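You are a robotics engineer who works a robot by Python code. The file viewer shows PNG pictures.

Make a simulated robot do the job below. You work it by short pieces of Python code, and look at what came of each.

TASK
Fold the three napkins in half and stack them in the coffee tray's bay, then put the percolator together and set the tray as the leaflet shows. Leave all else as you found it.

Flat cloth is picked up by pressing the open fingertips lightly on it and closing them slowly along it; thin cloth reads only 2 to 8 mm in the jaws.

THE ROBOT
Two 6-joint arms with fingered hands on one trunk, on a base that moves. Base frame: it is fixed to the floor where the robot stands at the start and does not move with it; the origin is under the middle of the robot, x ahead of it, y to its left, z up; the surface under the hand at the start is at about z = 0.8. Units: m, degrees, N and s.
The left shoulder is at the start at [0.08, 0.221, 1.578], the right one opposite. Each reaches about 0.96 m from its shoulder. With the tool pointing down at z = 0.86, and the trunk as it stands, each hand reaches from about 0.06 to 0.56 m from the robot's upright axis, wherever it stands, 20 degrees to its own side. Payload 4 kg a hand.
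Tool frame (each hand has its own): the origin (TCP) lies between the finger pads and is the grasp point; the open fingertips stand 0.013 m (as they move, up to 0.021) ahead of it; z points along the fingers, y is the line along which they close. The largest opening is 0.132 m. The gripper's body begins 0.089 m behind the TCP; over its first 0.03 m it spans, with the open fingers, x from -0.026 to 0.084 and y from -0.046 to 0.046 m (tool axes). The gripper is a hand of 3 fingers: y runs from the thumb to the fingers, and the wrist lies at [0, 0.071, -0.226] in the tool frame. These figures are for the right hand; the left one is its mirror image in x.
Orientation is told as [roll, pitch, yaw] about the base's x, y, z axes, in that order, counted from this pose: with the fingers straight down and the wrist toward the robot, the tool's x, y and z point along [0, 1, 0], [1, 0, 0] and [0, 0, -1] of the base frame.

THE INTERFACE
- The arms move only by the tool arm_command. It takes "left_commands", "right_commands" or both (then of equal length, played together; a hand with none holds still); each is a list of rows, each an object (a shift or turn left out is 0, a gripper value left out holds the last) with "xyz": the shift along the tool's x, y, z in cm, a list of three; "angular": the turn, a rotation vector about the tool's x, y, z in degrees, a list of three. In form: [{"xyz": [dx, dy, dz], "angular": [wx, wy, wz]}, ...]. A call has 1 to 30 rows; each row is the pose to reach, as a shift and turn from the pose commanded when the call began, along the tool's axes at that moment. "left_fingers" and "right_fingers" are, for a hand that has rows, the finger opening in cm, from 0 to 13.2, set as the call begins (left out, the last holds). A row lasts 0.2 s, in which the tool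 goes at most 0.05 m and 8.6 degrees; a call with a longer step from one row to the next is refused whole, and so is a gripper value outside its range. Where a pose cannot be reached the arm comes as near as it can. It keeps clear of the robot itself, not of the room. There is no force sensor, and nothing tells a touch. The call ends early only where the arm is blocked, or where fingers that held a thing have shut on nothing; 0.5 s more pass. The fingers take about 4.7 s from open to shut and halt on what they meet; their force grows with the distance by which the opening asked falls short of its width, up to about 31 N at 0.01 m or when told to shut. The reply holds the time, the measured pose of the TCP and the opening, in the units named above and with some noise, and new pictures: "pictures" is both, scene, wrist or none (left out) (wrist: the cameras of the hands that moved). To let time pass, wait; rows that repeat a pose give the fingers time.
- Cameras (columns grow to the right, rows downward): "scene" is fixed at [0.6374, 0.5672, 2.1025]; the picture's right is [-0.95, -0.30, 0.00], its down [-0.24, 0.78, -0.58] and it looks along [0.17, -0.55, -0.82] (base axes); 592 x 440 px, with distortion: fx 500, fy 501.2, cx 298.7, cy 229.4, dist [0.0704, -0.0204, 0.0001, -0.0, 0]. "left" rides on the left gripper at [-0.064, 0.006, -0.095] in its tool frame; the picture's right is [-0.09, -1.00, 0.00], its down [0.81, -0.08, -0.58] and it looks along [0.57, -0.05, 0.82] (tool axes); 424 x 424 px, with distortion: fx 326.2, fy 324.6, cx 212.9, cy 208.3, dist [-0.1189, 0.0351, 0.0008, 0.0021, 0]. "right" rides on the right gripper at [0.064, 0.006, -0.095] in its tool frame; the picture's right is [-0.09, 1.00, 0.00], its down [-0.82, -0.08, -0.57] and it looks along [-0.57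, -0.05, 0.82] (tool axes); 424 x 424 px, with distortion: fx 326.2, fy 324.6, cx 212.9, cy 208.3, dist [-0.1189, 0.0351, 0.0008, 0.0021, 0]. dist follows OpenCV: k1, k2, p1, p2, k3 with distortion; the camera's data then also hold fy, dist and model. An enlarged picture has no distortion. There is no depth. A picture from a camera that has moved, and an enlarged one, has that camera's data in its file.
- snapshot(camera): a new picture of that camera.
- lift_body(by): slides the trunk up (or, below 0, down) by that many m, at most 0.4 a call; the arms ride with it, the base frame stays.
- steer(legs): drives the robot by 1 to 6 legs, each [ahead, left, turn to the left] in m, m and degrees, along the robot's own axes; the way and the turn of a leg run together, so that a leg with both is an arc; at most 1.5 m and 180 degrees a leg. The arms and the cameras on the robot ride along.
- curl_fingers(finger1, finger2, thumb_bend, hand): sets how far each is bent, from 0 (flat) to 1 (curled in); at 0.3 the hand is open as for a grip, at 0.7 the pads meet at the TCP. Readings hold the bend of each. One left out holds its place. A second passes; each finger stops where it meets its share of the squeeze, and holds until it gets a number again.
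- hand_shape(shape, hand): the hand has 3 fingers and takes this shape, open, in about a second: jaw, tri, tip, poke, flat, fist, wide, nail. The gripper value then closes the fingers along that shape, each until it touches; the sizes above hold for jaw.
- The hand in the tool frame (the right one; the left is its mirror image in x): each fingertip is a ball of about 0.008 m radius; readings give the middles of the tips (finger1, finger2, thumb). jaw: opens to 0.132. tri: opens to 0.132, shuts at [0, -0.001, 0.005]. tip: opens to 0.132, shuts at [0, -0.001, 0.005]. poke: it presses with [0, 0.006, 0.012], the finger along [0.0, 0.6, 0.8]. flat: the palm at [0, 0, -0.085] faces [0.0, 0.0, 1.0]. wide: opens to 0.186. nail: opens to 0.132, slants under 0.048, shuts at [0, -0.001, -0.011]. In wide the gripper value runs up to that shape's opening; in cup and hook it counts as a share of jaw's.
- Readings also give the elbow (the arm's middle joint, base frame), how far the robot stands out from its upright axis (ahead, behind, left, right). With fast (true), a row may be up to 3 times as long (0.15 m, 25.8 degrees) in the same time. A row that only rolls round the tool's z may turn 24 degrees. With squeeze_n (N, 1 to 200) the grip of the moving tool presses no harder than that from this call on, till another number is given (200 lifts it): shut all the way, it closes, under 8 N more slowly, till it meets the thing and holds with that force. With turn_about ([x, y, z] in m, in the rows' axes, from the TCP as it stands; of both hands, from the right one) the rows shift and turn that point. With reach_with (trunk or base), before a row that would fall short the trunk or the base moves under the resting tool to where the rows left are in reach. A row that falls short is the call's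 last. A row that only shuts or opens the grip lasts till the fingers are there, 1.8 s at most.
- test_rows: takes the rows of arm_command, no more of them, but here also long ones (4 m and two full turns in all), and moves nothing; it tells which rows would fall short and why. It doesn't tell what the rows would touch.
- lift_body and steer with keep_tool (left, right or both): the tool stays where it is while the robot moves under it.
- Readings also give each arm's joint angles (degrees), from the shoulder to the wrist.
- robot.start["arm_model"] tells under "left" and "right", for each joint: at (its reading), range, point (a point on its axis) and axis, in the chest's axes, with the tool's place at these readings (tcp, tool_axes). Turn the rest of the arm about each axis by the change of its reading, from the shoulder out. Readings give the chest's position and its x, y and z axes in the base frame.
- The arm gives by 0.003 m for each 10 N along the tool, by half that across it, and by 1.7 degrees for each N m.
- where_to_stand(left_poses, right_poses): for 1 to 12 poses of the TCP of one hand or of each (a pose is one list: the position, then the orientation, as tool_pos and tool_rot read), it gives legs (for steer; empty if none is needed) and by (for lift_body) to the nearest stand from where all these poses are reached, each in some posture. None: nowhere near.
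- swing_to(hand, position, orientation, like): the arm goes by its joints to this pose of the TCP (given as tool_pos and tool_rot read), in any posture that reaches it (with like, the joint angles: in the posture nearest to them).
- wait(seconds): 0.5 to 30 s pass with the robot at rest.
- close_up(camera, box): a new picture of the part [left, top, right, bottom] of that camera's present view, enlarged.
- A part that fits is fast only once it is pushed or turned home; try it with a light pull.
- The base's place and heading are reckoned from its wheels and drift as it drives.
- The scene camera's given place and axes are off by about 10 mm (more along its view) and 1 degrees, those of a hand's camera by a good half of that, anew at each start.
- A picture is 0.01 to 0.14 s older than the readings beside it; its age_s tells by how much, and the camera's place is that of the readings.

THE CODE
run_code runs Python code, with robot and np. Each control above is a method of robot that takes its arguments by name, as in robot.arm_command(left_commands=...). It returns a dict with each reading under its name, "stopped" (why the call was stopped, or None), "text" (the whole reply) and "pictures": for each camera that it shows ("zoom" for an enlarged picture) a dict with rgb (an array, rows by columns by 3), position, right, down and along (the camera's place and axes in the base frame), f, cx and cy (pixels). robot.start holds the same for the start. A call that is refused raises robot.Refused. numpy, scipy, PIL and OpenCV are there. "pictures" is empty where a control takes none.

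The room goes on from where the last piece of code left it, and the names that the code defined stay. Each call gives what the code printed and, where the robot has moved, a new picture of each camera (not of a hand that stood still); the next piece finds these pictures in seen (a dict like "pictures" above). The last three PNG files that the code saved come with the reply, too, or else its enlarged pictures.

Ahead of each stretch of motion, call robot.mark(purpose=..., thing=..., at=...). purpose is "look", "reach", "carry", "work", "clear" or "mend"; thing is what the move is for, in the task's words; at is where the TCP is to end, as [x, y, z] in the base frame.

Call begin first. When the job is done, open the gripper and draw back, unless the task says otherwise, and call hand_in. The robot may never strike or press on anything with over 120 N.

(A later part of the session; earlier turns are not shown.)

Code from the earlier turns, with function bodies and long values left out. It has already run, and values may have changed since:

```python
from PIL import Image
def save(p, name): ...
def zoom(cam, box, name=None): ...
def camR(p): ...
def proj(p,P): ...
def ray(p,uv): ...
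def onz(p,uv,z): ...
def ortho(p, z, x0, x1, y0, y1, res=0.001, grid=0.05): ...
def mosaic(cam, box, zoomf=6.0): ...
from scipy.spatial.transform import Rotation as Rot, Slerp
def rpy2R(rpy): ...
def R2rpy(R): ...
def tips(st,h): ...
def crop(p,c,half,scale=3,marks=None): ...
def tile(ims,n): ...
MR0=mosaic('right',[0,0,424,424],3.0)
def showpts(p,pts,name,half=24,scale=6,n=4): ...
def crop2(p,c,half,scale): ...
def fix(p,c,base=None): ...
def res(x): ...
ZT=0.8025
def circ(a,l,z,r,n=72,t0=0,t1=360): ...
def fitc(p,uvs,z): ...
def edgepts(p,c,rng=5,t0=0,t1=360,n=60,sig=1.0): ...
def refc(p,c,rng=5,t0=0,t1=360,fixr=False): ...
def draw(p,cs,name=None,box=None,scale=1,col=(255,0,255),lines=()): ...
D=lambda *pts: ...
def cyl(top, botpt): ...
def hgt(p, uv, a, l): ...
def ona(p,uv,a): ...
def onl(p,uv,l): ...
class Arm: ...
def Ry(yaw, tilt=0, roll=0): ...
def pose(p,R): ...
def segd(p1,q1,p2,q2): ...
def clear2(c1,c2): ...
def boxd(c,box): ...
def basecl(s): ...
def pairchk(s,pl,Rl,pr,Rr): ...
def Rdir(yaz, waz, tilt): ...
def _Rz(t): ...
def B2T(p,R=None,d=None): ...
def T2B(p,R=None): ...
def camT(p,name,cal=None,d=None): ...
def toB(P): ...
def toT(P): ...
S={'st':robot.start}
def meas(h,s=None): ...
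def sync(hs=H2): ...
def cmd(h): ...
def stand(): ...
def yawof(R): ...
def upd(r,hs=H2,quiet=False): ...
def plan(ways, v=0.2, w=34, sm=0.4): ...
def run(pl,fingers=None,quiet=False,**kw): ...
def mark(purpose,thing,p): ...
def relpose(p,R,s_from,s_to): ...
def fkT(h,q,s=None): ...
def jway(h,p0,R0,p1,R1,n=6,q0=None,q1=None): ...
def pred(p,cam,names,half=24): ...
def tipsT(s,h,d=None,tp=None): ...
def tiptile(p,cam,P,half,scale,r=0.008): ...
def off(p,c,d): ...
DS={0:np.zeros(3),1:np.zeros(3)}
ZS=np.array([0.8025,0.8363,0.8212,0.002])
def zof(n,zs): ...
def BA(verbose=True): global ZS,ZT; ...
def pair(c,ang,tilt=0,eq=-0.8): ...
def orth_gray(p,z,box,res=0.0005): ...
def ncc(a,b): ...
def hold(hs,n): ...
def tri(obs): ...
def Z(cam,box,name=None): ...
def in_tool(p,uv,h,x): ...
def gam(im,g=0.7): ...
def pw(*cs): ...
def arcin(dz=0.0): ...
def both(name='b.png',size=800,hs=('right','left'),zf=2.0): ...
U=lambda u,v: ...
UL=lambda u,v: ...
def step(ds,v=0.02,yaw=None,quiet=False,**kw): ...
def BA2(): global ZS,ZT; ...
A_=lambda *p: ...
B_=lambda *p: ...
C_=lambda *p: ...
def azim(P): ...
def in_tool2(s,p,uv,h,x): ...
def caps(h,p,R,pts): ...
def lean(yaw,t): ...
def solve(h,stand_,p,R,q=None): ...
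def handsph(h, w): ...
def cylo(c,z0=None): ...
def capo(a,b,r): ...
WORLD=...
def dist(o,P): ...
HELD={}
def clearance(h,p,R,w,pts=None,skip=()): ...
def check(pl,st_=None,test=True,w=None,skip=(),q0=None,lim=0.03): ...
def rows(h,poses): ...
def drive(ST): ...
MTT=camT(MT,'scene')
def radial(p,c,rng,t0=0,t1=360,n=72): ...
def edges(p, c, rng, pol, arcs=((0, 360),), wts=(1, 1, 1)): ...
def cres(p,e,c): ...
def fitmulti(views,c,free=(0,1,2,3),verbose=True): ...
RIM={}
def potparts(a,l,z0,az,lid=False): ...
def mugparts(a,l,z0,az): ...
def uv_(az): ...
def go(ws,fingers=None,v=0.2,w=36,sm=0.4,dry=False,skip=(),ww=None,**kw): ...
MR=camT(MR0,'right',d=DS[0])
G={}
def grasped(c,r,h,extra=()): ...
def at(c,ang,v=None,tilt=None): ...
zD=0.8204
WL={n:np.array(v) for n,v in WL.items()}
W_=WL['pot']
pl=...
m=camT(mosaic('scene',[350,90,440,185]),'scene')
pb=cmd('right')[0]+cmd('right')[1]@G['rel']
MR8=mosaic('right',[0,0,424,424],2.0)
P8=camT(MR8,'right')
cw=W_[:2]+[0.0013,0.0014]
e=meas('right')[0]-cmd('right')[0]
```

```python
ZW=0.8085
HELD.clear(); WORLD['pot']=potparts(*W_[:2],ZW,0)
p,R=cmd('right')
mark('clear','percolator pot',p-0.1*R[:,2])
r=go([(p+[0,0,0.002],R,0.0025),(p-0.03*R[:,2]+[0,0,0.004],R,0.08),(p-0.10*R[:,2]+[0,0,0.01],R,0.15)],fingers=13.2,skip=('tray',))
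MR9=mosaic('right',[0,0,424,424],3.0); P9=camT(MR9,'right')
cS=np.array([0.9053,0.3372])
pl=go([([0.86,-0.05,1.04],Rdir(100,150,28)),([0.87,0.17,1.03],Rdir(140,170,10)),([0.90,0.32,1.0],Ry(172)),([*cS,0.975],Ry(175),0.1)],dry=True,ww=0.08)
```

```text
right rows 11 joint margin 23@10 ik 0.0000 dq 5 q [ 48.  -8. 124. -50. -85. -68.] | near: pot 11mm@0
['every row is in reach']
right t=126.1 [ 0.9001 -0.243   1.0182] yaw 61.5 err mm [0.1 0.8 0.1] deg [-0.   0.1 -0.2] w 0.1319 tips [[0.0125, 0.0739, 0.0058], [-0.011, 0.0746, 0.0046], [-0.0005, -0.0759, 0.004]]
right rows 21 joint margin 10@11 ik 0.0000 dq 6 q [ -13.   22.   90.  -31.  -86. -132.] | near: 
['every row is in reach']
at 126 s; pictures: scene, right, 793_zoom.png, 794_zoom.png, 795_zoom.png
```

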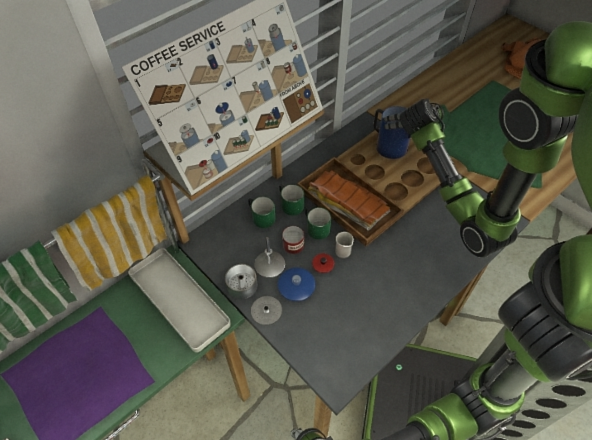

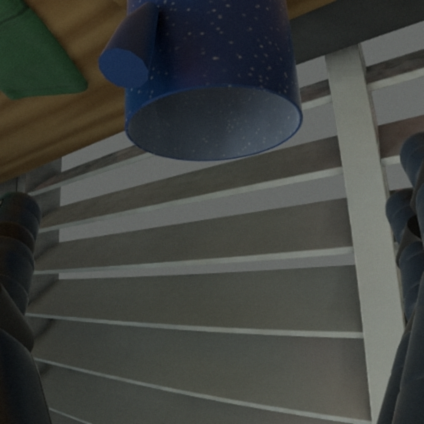

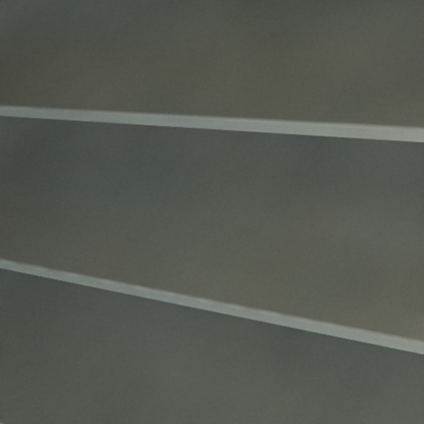

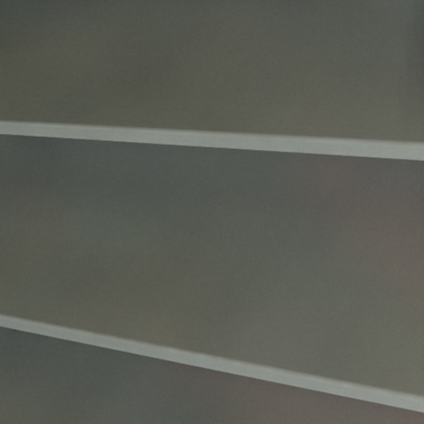

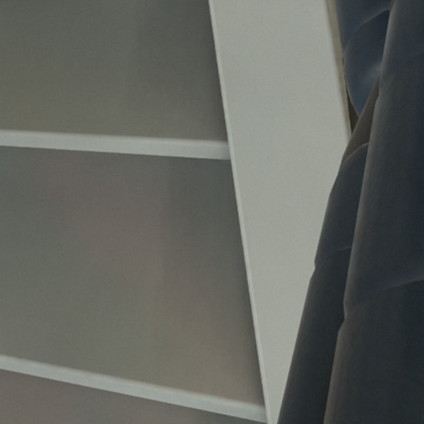

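```python
mark('reach','percolator stem',[*cS,0.937])
r=run(pl,fingers=2.6)
MS9=mosaic('scene',[360,95,430,170]); m=camT(MS9,'scene')
RIM['potW']=fitmulti([(m,5,-1,((-150,30),),(1,1,0)),(P9,10,-1,((-100,60),),(1,1,0))],[*W_[:2],ZW+0.149,0.0511])
MR10=mosaic('right',[0,0,424,424],3.0); P10=camT(MR10,'right')
im=draw(P10,[[*cS,0.9419,0.0034],[*cS,0.8712,0.0105],[*cS,ZT+0.002,0.0459]],box=[250,0,950,700],scale=1.3)
im2=draw(m,[RIM['potW'],W_],scale=2)
Image.fromarray(gam(im)).save('a.png'); Image.fromarray(gam(im2)).save('b.png')
```

```text
right t=130.8 [0.9055 0.3381 0.9757] yaw 174.8 err mm [0.2 0.9 0.7] deg [-0.   0.3  0.2] w 0.0251 tips [[0.0119, 0.0208, 0.0052], [-0.0123, 0.0206, 0.0051], [-0.0002, -0.0222, 0.0042]]
[ 0.9634 -0.2791  0.9582  0.0519] pts [35, 31] med res [0.54, 0.29]
at 131 s; pictures: scene, right, a.png, b.png
```

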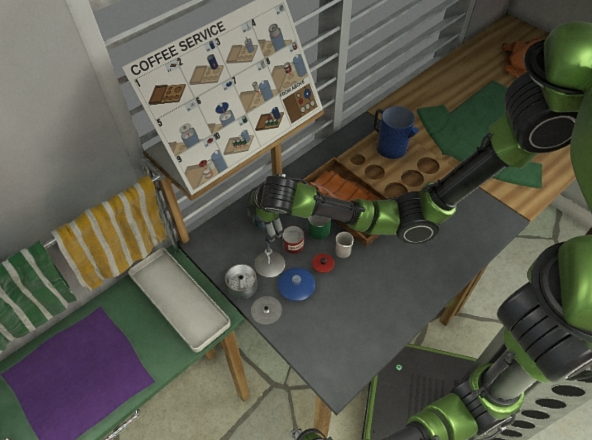

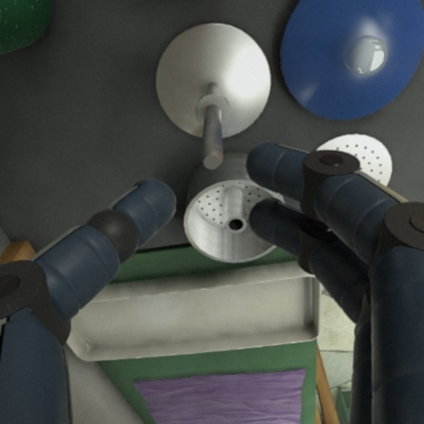

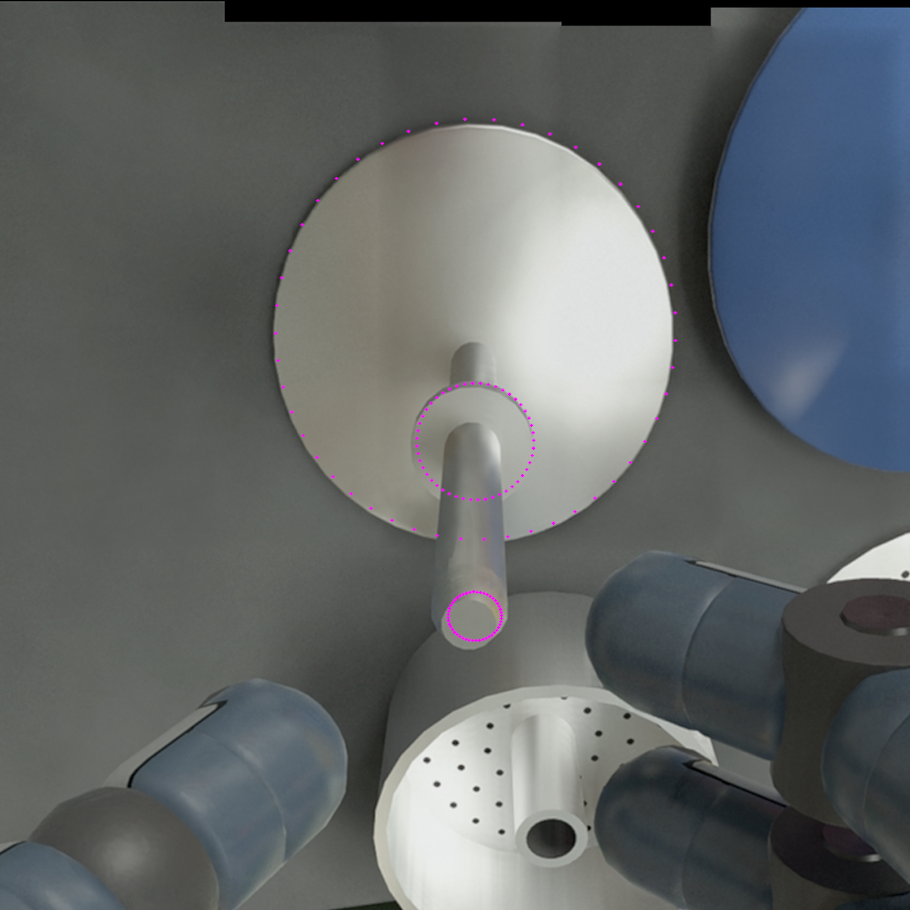

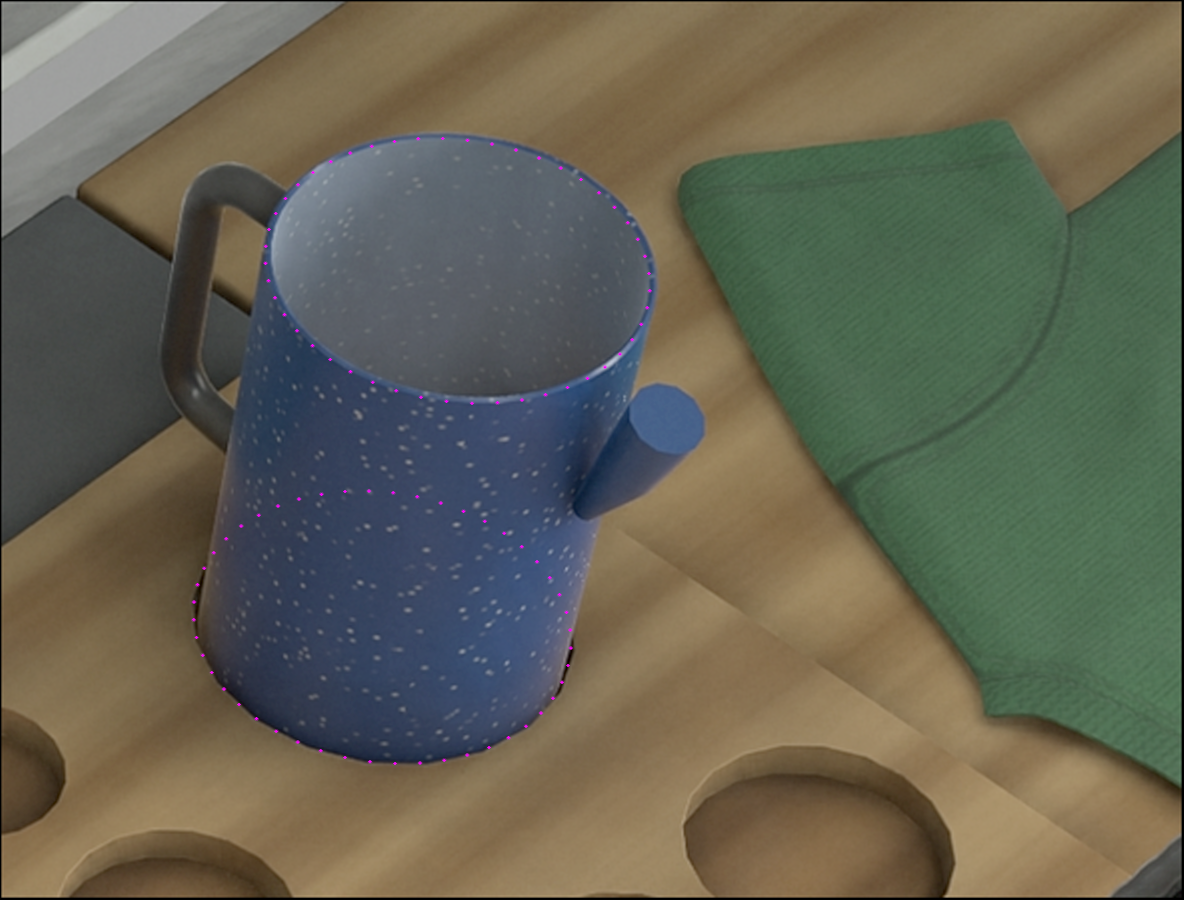

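```python
uv=np.array([468,624])/1.3+[250,0]; cS=onz(P10,uv,0.9419)[0,:2]; print(cS)
c=fitmulti([(P10,6,-1)],[*cS,ZT+0.002,0.0459],free=(0,1,3))
Rg=Ry(175); pg=np.r_[cS,0.9365]-0.0035*Rg[:,1]
r=go([(pg+[0,0,0.02],Rg,0.06),(pg,Rg,0.04)])
r=run(hold(['right'],2),fingers=0.0,squeeze_n=4)
MR11=mosaic('right',[100,60,330,290],4.0); P11=camT(MR11,'right')
Image.fromarray(gam(draw(P11,[[*cS,0.9419,0.0034],[*cS,0.8712,0.0105],[*cS,ZT+0.002,0.0459]]))).save('a.png')
```

```text
[0.9062859  0.33815551]
[0.906  0.3381 0.8026 0.046 ] pts [68] med res [0.25]
right rows 7 joint margin 29@0 ik 0.0000 dq 1 q [ -13.   21.   85.  -31.  -80. -129.] | near: stem 5mm@4
['every row is in reach']
right t=132.5 [0.9099 0.3385 0.9372] yaw 174.7 err mm [0.1 0.7 0.7] deg [-0.   0.2  0.3] w 0.0251 tips [[0.0119, 0.0208, 0.0052], [-0.0123, 0.0206, 0.0051], [-0.0002, -0.0222, 0.0042]]
right t=134.3 [0.91   0.3385 0.9373] yaw 174.7 err mm [0.2 0.6 0.8] deg [-0.   0.2  0.3] w 0.0 tips [[0.0124, 0.0038, 0.0044], [-0.0127, 0.0061, 0.0045], [-0.0002, -0.0067, 0.0045]]
at 134 s; pictures: scene, right, a.png
```

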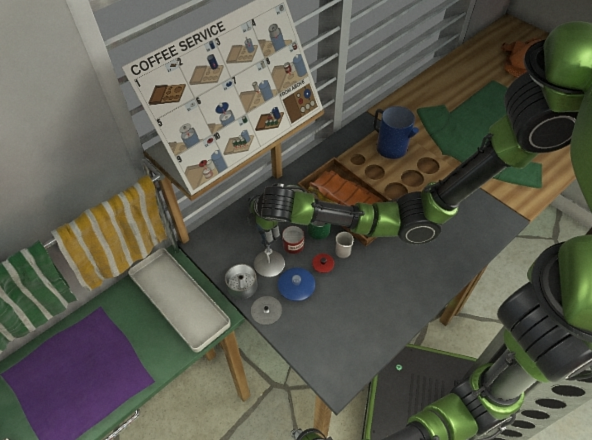

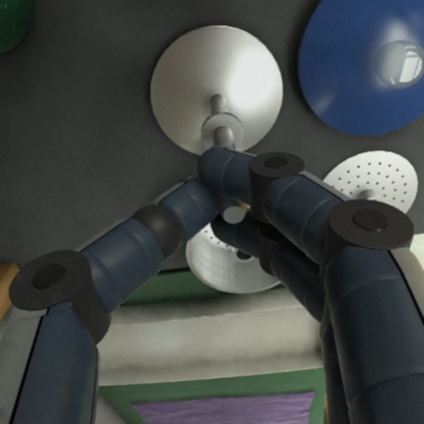

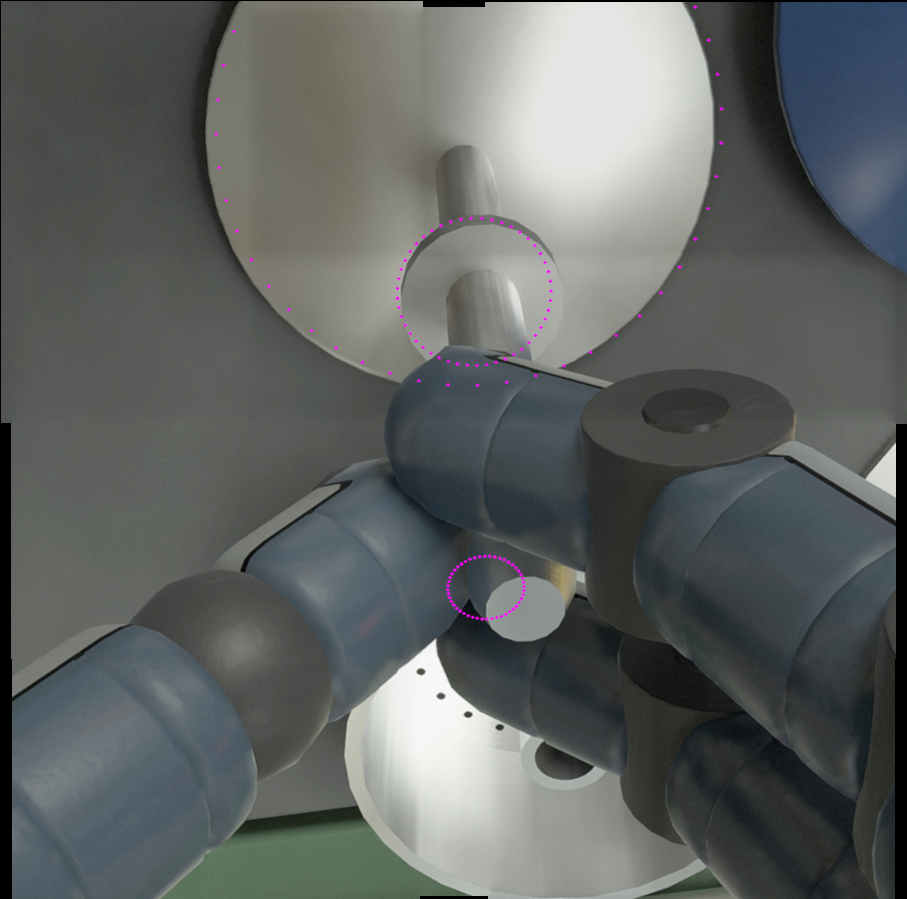

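```python
mark('carry','percolator stem',[*W_[:2],0.948])
p,R=cmd('right'); WORLD.pop('stem')
r=go([(p+[-0.002,0,0.03],R,0.05)])
def stempose(name='a.png'):
    P=camT(mosaic('right',[100,0,330,290],4.0),'right'); t,R=meas('right')
    return P,t,R
P12,t12,R12=stempose()
c=fitmulti([(P12,14,-1,((150,390),))],[cS[0]-0.001,cS[1],ZT+0.032,0.046],free=(0,1,2))
Image.fromarray(gam(draw(P12,[c,[*cS,0.9719,0.0034]]))).save('a.png'); print(P12['rgb'].shape)
```

```text
right rows 6 joint margin 30@5 ik 0.0000 dq 1 q [ -13.   22.   89.  -31.  -85. -132.] | near: 
['every row is in reach']
right t=136.0 [0.9082 0.3385 0.9666] yaw 174.7 err mm [0.5 0.7 0.1] deg [0.1 0.2 0.3] w 0.0 tips [[0.0124, 0.0038, 0.0044], [-0.0127, 0.0061, 0.0045], [0.0, -0.0053, 0.0038]]
[0.9031 0.3371 0.8374 0.046 ] pts [21] med res [0.61]
(1093, 891, 3)
at 136 s; pictures: scene, right, a.png
```

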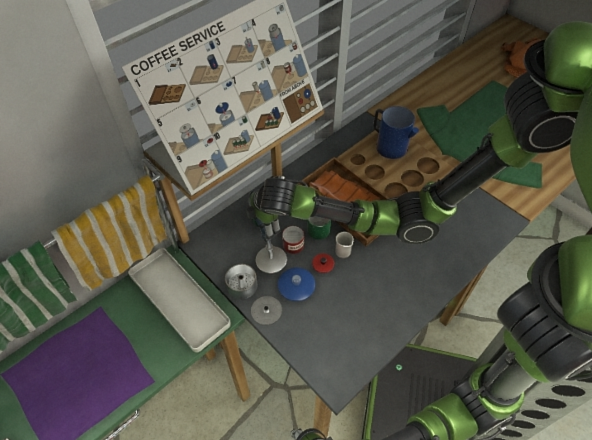

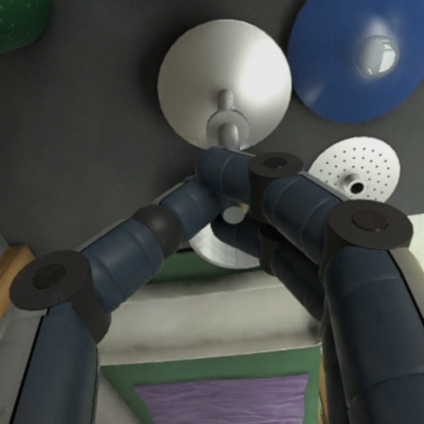

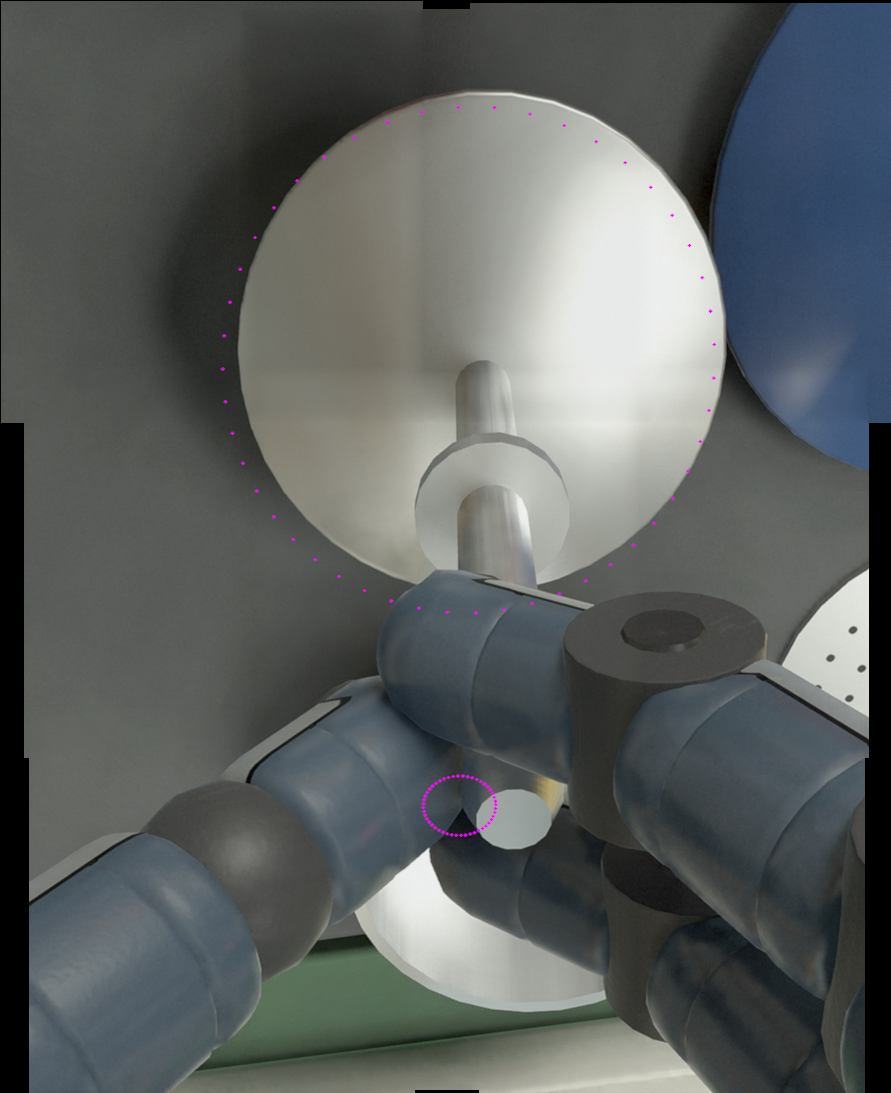

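```python
c0=fitc(P12,[(238,345),(487,90),(726,335),(380,560),(600,555)],ZT+0.033); print(c0)
c=fitmulti([(P12,4,-1,((150,390),))],[c0[0],c0[1],c0[2],0.046],free=(0,1,2))
top=onz(P12,(514,819),c[2]+0.1393)[0]; print('top',top,'tool',R12.T@(top-t12),'base tool',R12.T@(c[:3]-t12))
grasped([c[0]-(t12-cmd('right')[0])[0],c[1]-(t12-cmd('right')[0])[1],c[2]-0.002],0.046,0.009)
cPW=np.array([0.9632,-0.2795]); WORLD['pot']=potparts(*cPW,ZW,0)
ws=[at([0.895,0.325,0.885],0,0.08),at([0.865,0.2,0.91],-15),at([0.865,0.0,0.95],-35),at([0.92,-0.18,0.985],-52),at([*cPW,0.985],-58,0.1),at([*cPW,0.97],-58,0.04)]
pl=go(ws,v=0.15,sm=0.8,dry=True,ww=0.0)
```

```text
[0.89962581 0.33426512 0.83363668 0.04531929]
[0.9002 0.3353 0.8335 0.046 ] pts [48] med res [0.56]
top [0.90138531 0.33993761 0.97281142] tool [-0.00074729  0.00694601 -0.0062262 ] base tool [0.00347934 0.00797248 0.13308783]
right rows 33 joint margin 5@17 ik 0.0000 dq 5 q [  57.   28.  105.  -25.  -99. -152.] | near: sugar 15mm@3, basket 18mm@0, lid 15mm@0, pot 14mm@32
['every row is in reach']
at 136 s; pictures: scene
```

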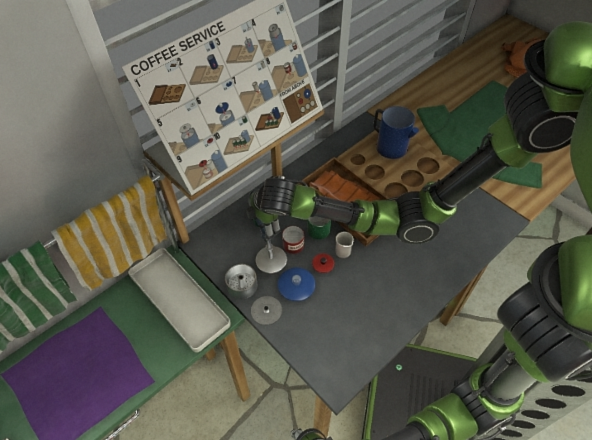

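```python
pl=go(ws,v=0.176,sm=0.8,dry=True,ww=0.0)
r=run(pl)
P13=camT(mosaic('right',[60,0,370,290],3.0),'right'); t13,R13=meas('right')
pb=t13+R13@G['rel']
Image.fromarray(gam(draw(P13,[[*pb[:2],pb[2]+0.002,0.046],[*cPW,0.9578,0.0511]]))).save('a.png')
zs=Z('scene',[365,75,445,150],'b.png')
```

```text
right rows 30 joint margin 5@15 ik 0.0000 dq 5 q [  57.   28.  105.  -25.  -99. -152.] | near: sugar 15mm@3, basket 18mm@0, lid 15mm@0, pot 14mm@29
['every row is in reach']
right t=143.1 [ 0.9702 -0.2845  1.1044] yaw 116.9 err mm [ 0.   0.2 -0.6] deg [0.1 0.  0.1] w 0.0 tips [[0.0127, 0.0034, 0.0048], [-0.0127, 0.0061, 0.0045], [0.0, -0.0053, 0.0038]]
at 143 s; pictures: scene, right, a.png, b.png
```

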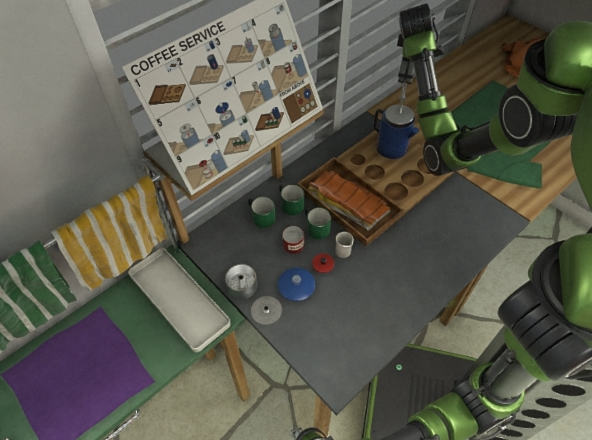

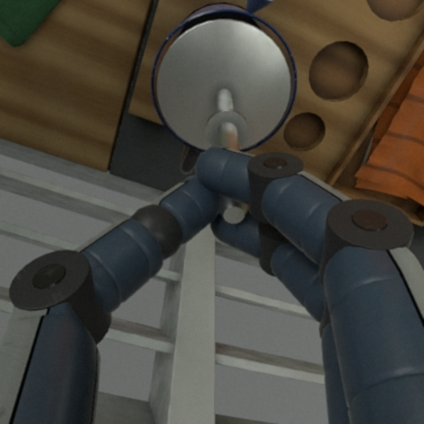

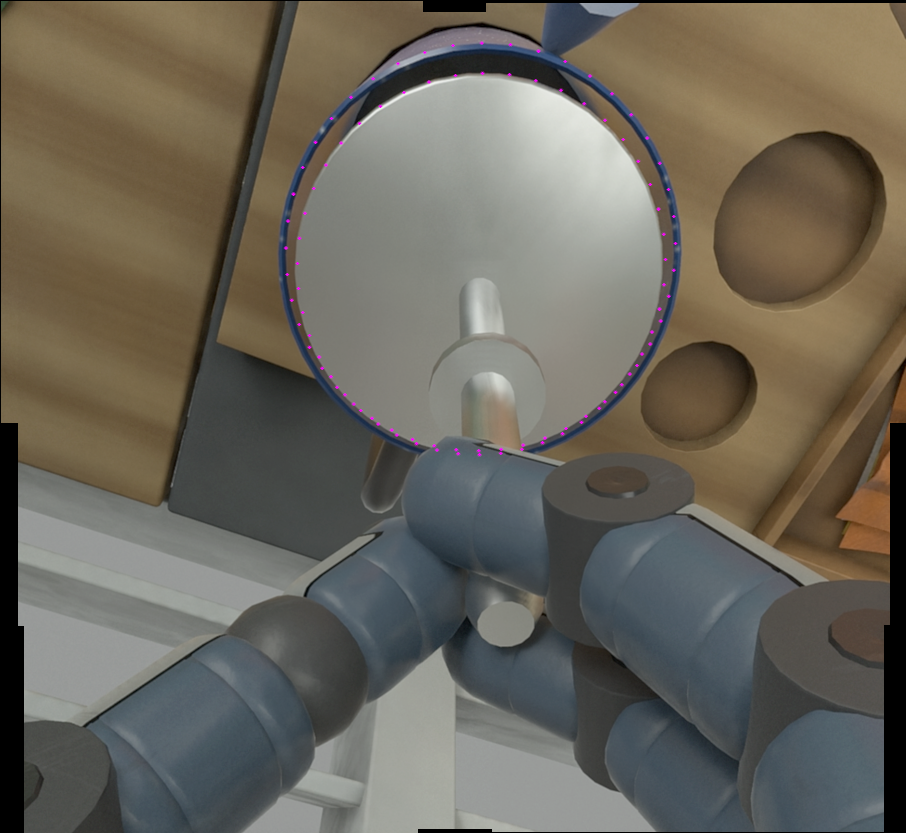

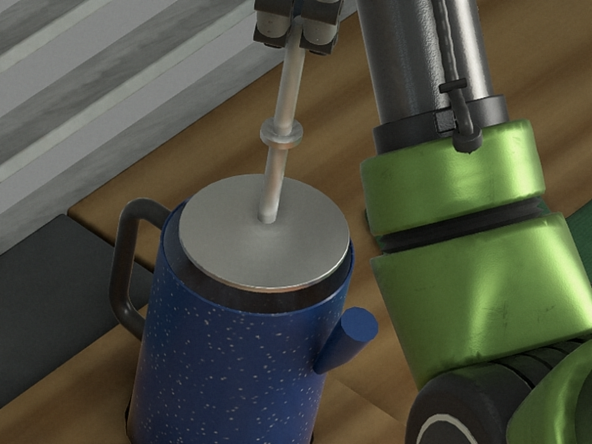

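```python
ws=[at([*cPW,0.93],-58,0.05),at([*cPW,0.825],-58,0.09),at([*cPW,0.8105],-58,0.02)]
r=go(ws,ww=0.0)
P14=camT(mosaic('right',[60,0,370,330],3.0),'right'); t14,R14=meas('right')
pb=t14+R14@G['rel']
Image.fromarray(gam(draw(P14,[[*pb[:2],pb[2]+0.002,0.046],[*cPW,0.9578,0.0511]]))).save('a.png')
zs=Z('scene',[365,75,445,150],'b.png')
```

```text
right rows 16 joint margin 16@0 ik 0.0000 dq 2 q [  57.   17.   92.  -25.  -78. -142.] | near: table 10mm@15, tray -10mm@15, pot -3mm@6
['every row is in reach']
right t=146.7 [ 0.9701 -0.2841  0.946 ] yaw 116.9 err mm [-0.1  0.6  0.5] deg [0.1 0.  0.1] w 0.0 tips [[0.0127, 0.0034, 0.0048], [-0.0127, 0.0061, 0.0045], [0.0, -0.0053, 0.0038]]
at 147 s; pictures: scene, right, a.png, b.png
```

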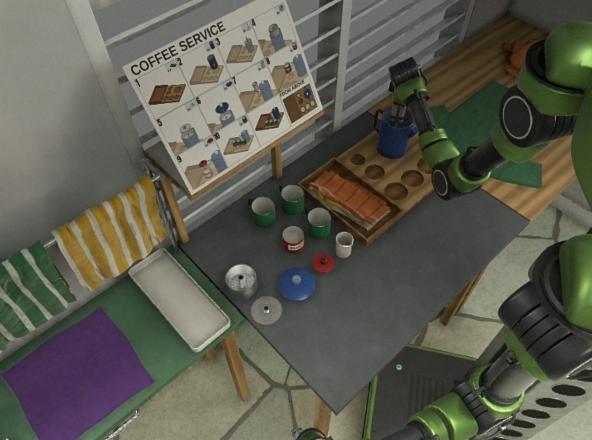

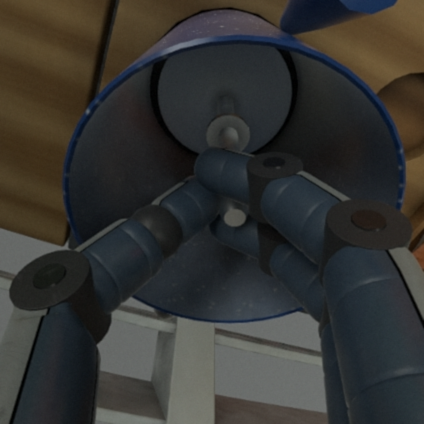

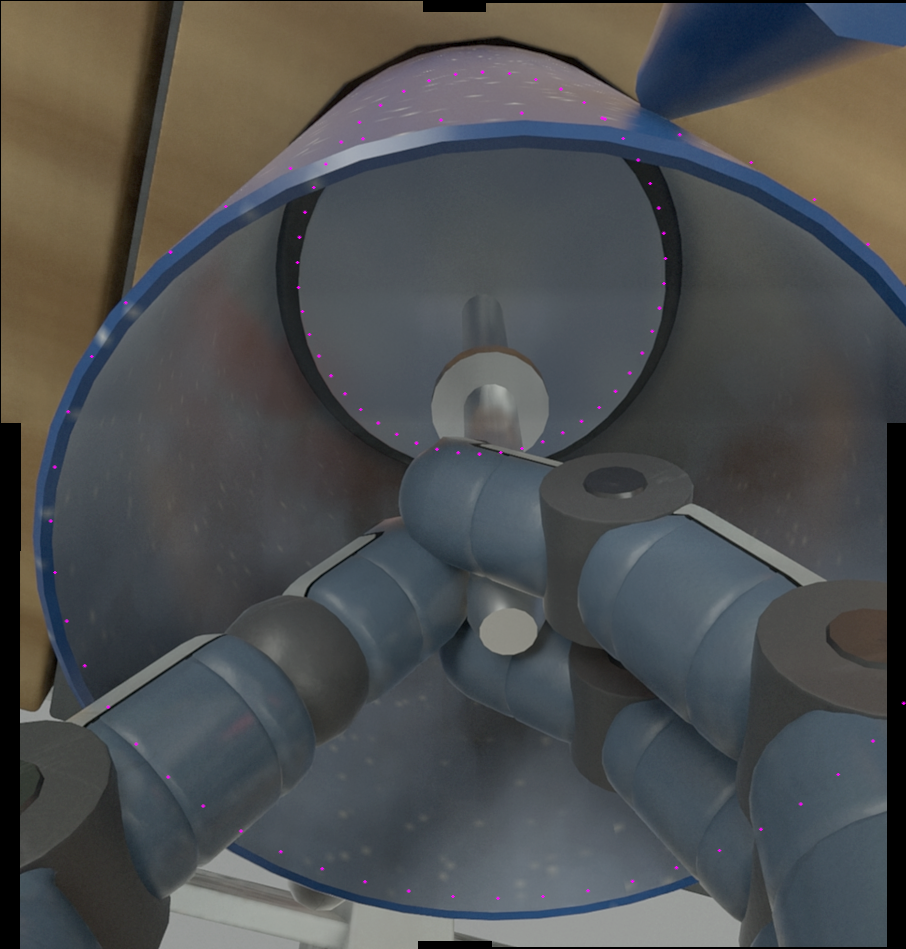

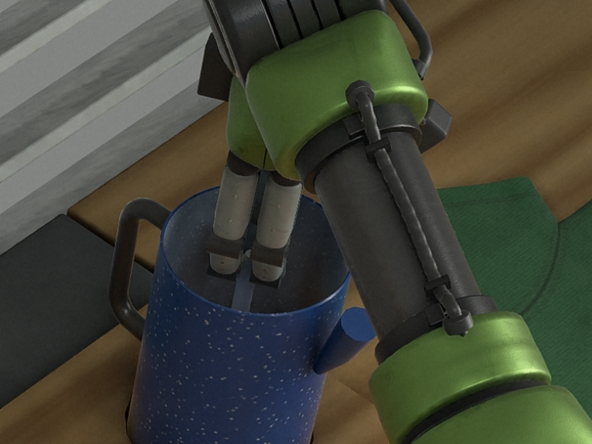

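```python
print(S['st']['right_bend'])
mark('clear','percolator stem',cmd('right')[0]+[0,0,0.06])
r=robot.curl_fingers(finger1=0.61,thumb_bend=0.68,hand='right'); upd(r,['right']); print(r['right_bend'])
P15=camT(mosaic('right',[60,0,370,330],3.0),'right')
Image.fromarray(gam(draw(P15,[[*pb[:2],pb[2]+0.002,0.046]]))).save('a.png')
```

```text
[0.72, 0.71, 0.7]
right t=147.8 [ 0.9698 -0.2842  0.9452] yaw 116.9 err mm [-0.4  0.5 -0.3] deg [0.1 0.  0.1] w 0.0052 tips [[0.0124, 0.0049, 0.0041], [-0.0118, 0.0055, 0.0053], [0.0, -0.0118, 0.004]]
[0.71, 0.71, 0.68]
at 148 s; pictures: scene, right, a.png
```

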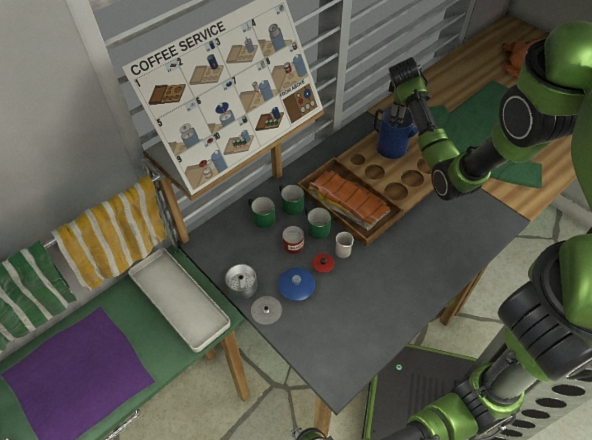

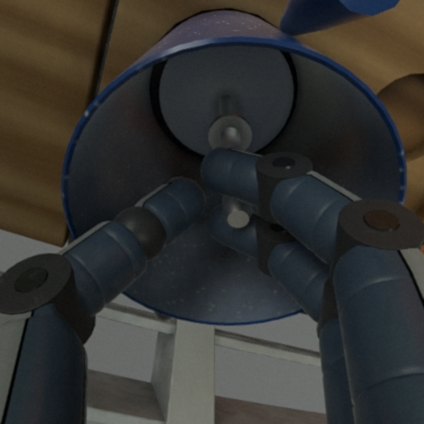

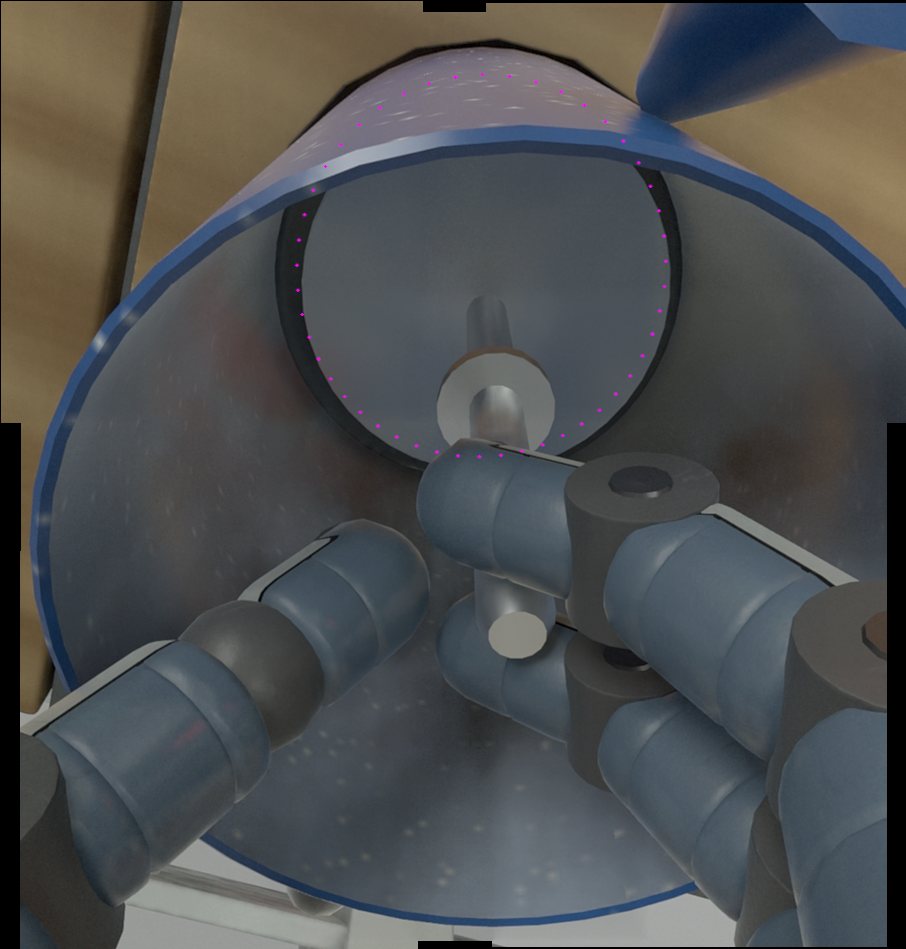

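```python
print(r['text'][:300])
r=robot.curl_fingers(finger1=0.60,hand='right'); upd(r,['right']); print(r['right_bend'])
P15=camT(mosaic('right',[60,0,370,330],3.0),'right')
Image.fromarray(gam(draw(P15,[[*pb[:2],pb[2]+0.002,0.046]]))).save('a.png')
```

```text
time: 147.8
left_tool_pos: [0.6625, 0.3509, 0.9114]
left_tool_rot: [0.2, -0.1, 140.0]
left_gripper_width: 0.1312
left_shape: jaw
left_bend: [0.3, 0.3, 0.3]
left_fingertips: [[-0.0122, 0.0746, 0.0054], [0.0117, 0.0742, 0.0048], [0.0005, -0.0753, 0.0042]]
left_joint angles: [39.3, -7.0, 0.0, 115.9, 40
right t=148.6 [ 0.9699 -0.2841  0.9452] yaw 116.9 err mm [-0.3  0.5 -0.3] deg [0.1 0.  0.1] w 0.0083 tips [[0.0121, 0.0081, 0.0037], [-0.0118, 0.0055, 0.0053], [-0.0001, -0.0117, 0.0042]]
[0.7, 0.71, 0.68]
at 149 s; pictures: scene, right, a.png
```

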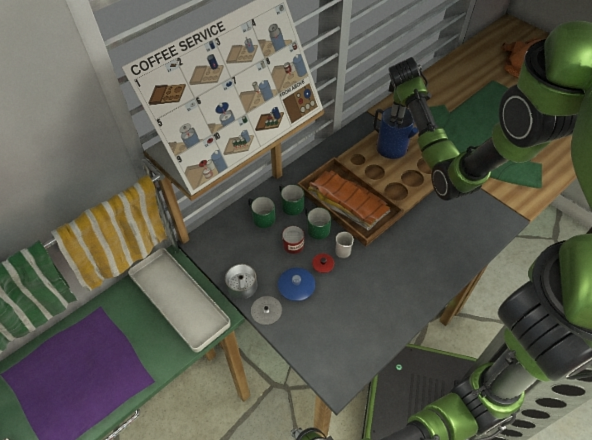

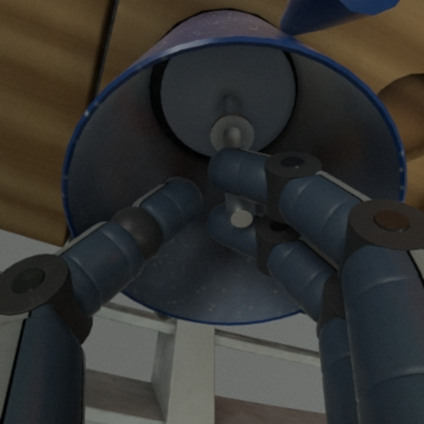

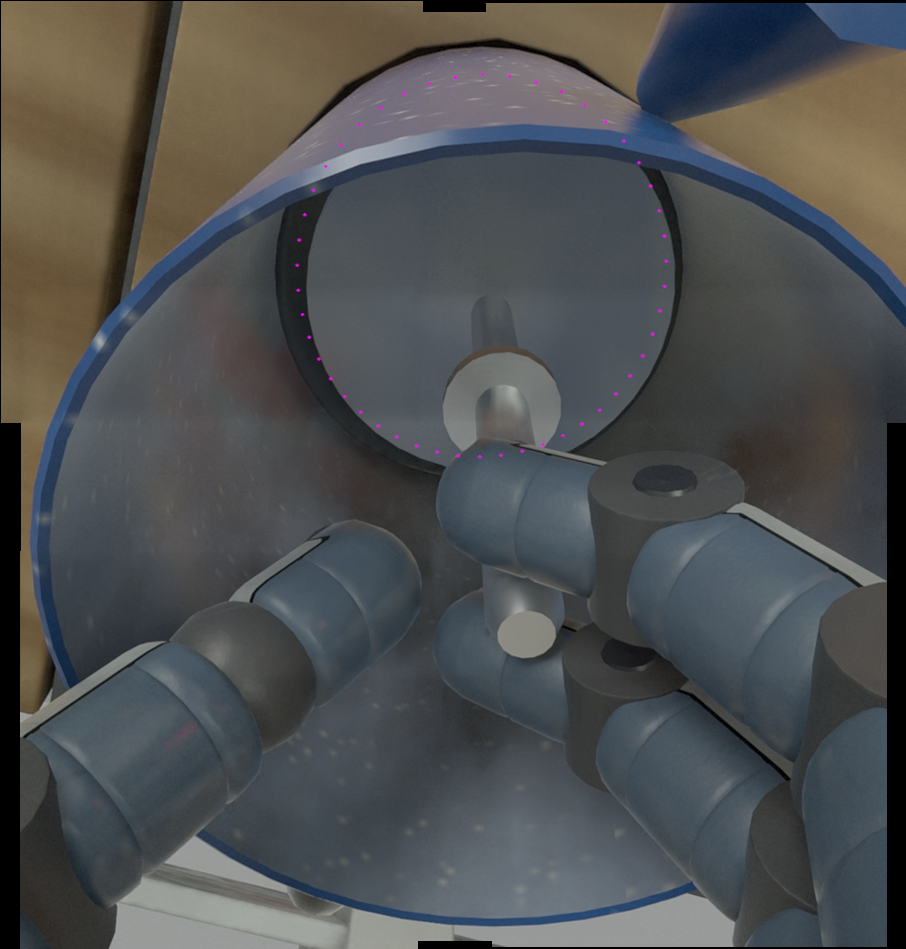

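```python
p,R=cmd('right')
r=step({'right':-0.003*R[:,1]},v=0.01,squeeze_n=25)
r=robot.curl_fingers(finger1=0.62,finger2=0.74,hand='right'); upd(r,['right']); print(r['right_bend'])
P15=camT(mosaic('right',[60,0,370,330],3.0),'right')
Image.fromarray(gam(draw(P15,[[*pb[:2],pb[2]+0.002,0.046]]))).save('a.png')
```

```text
right t=149.8 [ 0.9716 -0.2865  0.9451] yaw 116.9 err mm [ 0.   0.8 -0.4] deg [0.1 0.  0.1] w 0.0239 tips [[0.0121, 0.0247, 0.0048], [-0.0118, 0.0055, 0.0053], [-0.0001, -0.0117, 0.0042]]
right t=150.7 [ 0.9717 -0.2867  0.9451] yaw 116.9 err mm [ 0.1  0.7 -0.4] deg [0.1 0.  0.1] w 0.0203 tips [[0.0117, 0.0214, 0.0047], [-0.0121, 0.0011, 0.0013], [-0.0001, -0.0117, 0.0042]]
[0.62, 0.74, 0.68]
at 151 s; pictures: scene, right, a.png
```

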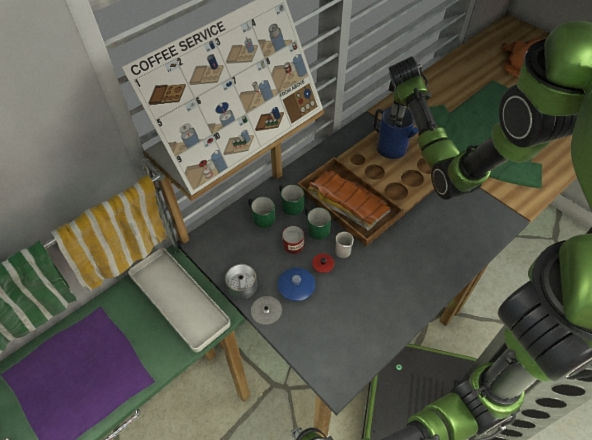

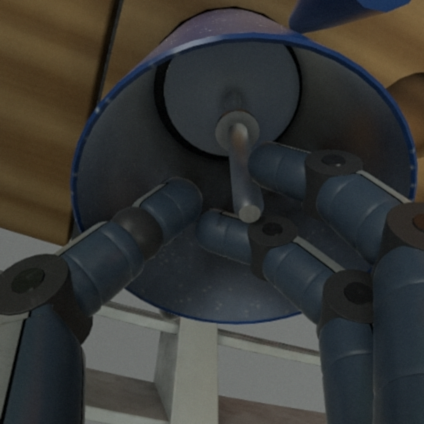

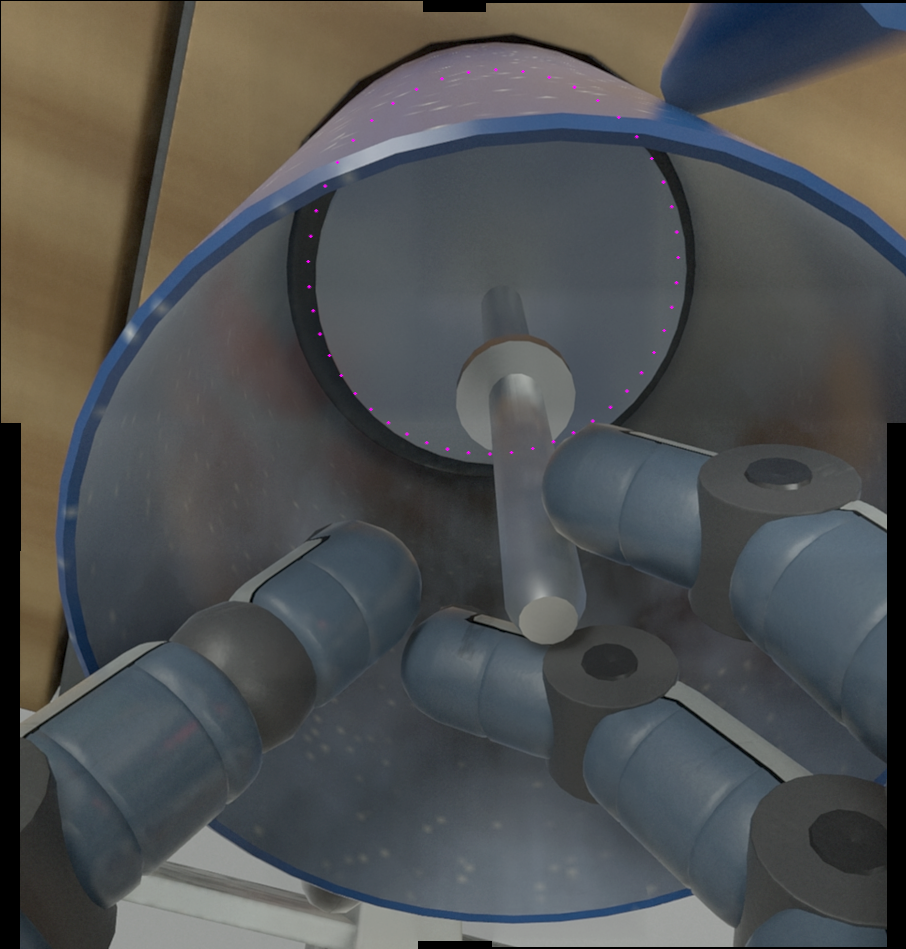

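```python
p,R=cmd('right'); HELD.clear()
r=run(plan({'right':[(p+[0,0,0.02]-0.0005*R[:,0],R,0.04),(p+[0,0,0.06],R,0.1)]}))
P16=camT(mosaic('right',[130,20,330,220],4.0),'right')
m=camT(mosaic('scene',[365,90,435,150]),'scene')
g=onz(P15,(548,620),0.953)[0]; print(g)
u1=proj(P16,g)[0]; u2=proj(m,g)[0]; print(u1,u2)
Image.fromarray(np.hstack([crop2(P15,(548,620),45,4),crop2(P16,u1,45,4),crop2(m,u2,30,6)])).save('a.png')
```

```text
right t=152.6 [ 0.9713 -0.2864  1.0049] yaw 116.9 err mm [-0.3  0.9 -0.6] deg [0.1 0.  0.1] w 0.0203 tips [[0.0117, 0.0214, 0.0047], [-0.0121, 0.0011, 0.0013], [-0.0001, -0.0117, 0.0042]]
[ 0.96562691 -0.27586161  0.953     ]
[421.49369811 486.97974897] [190.38337737 171.40518595]
at 153 s; pictures: scene, right, a.png
```

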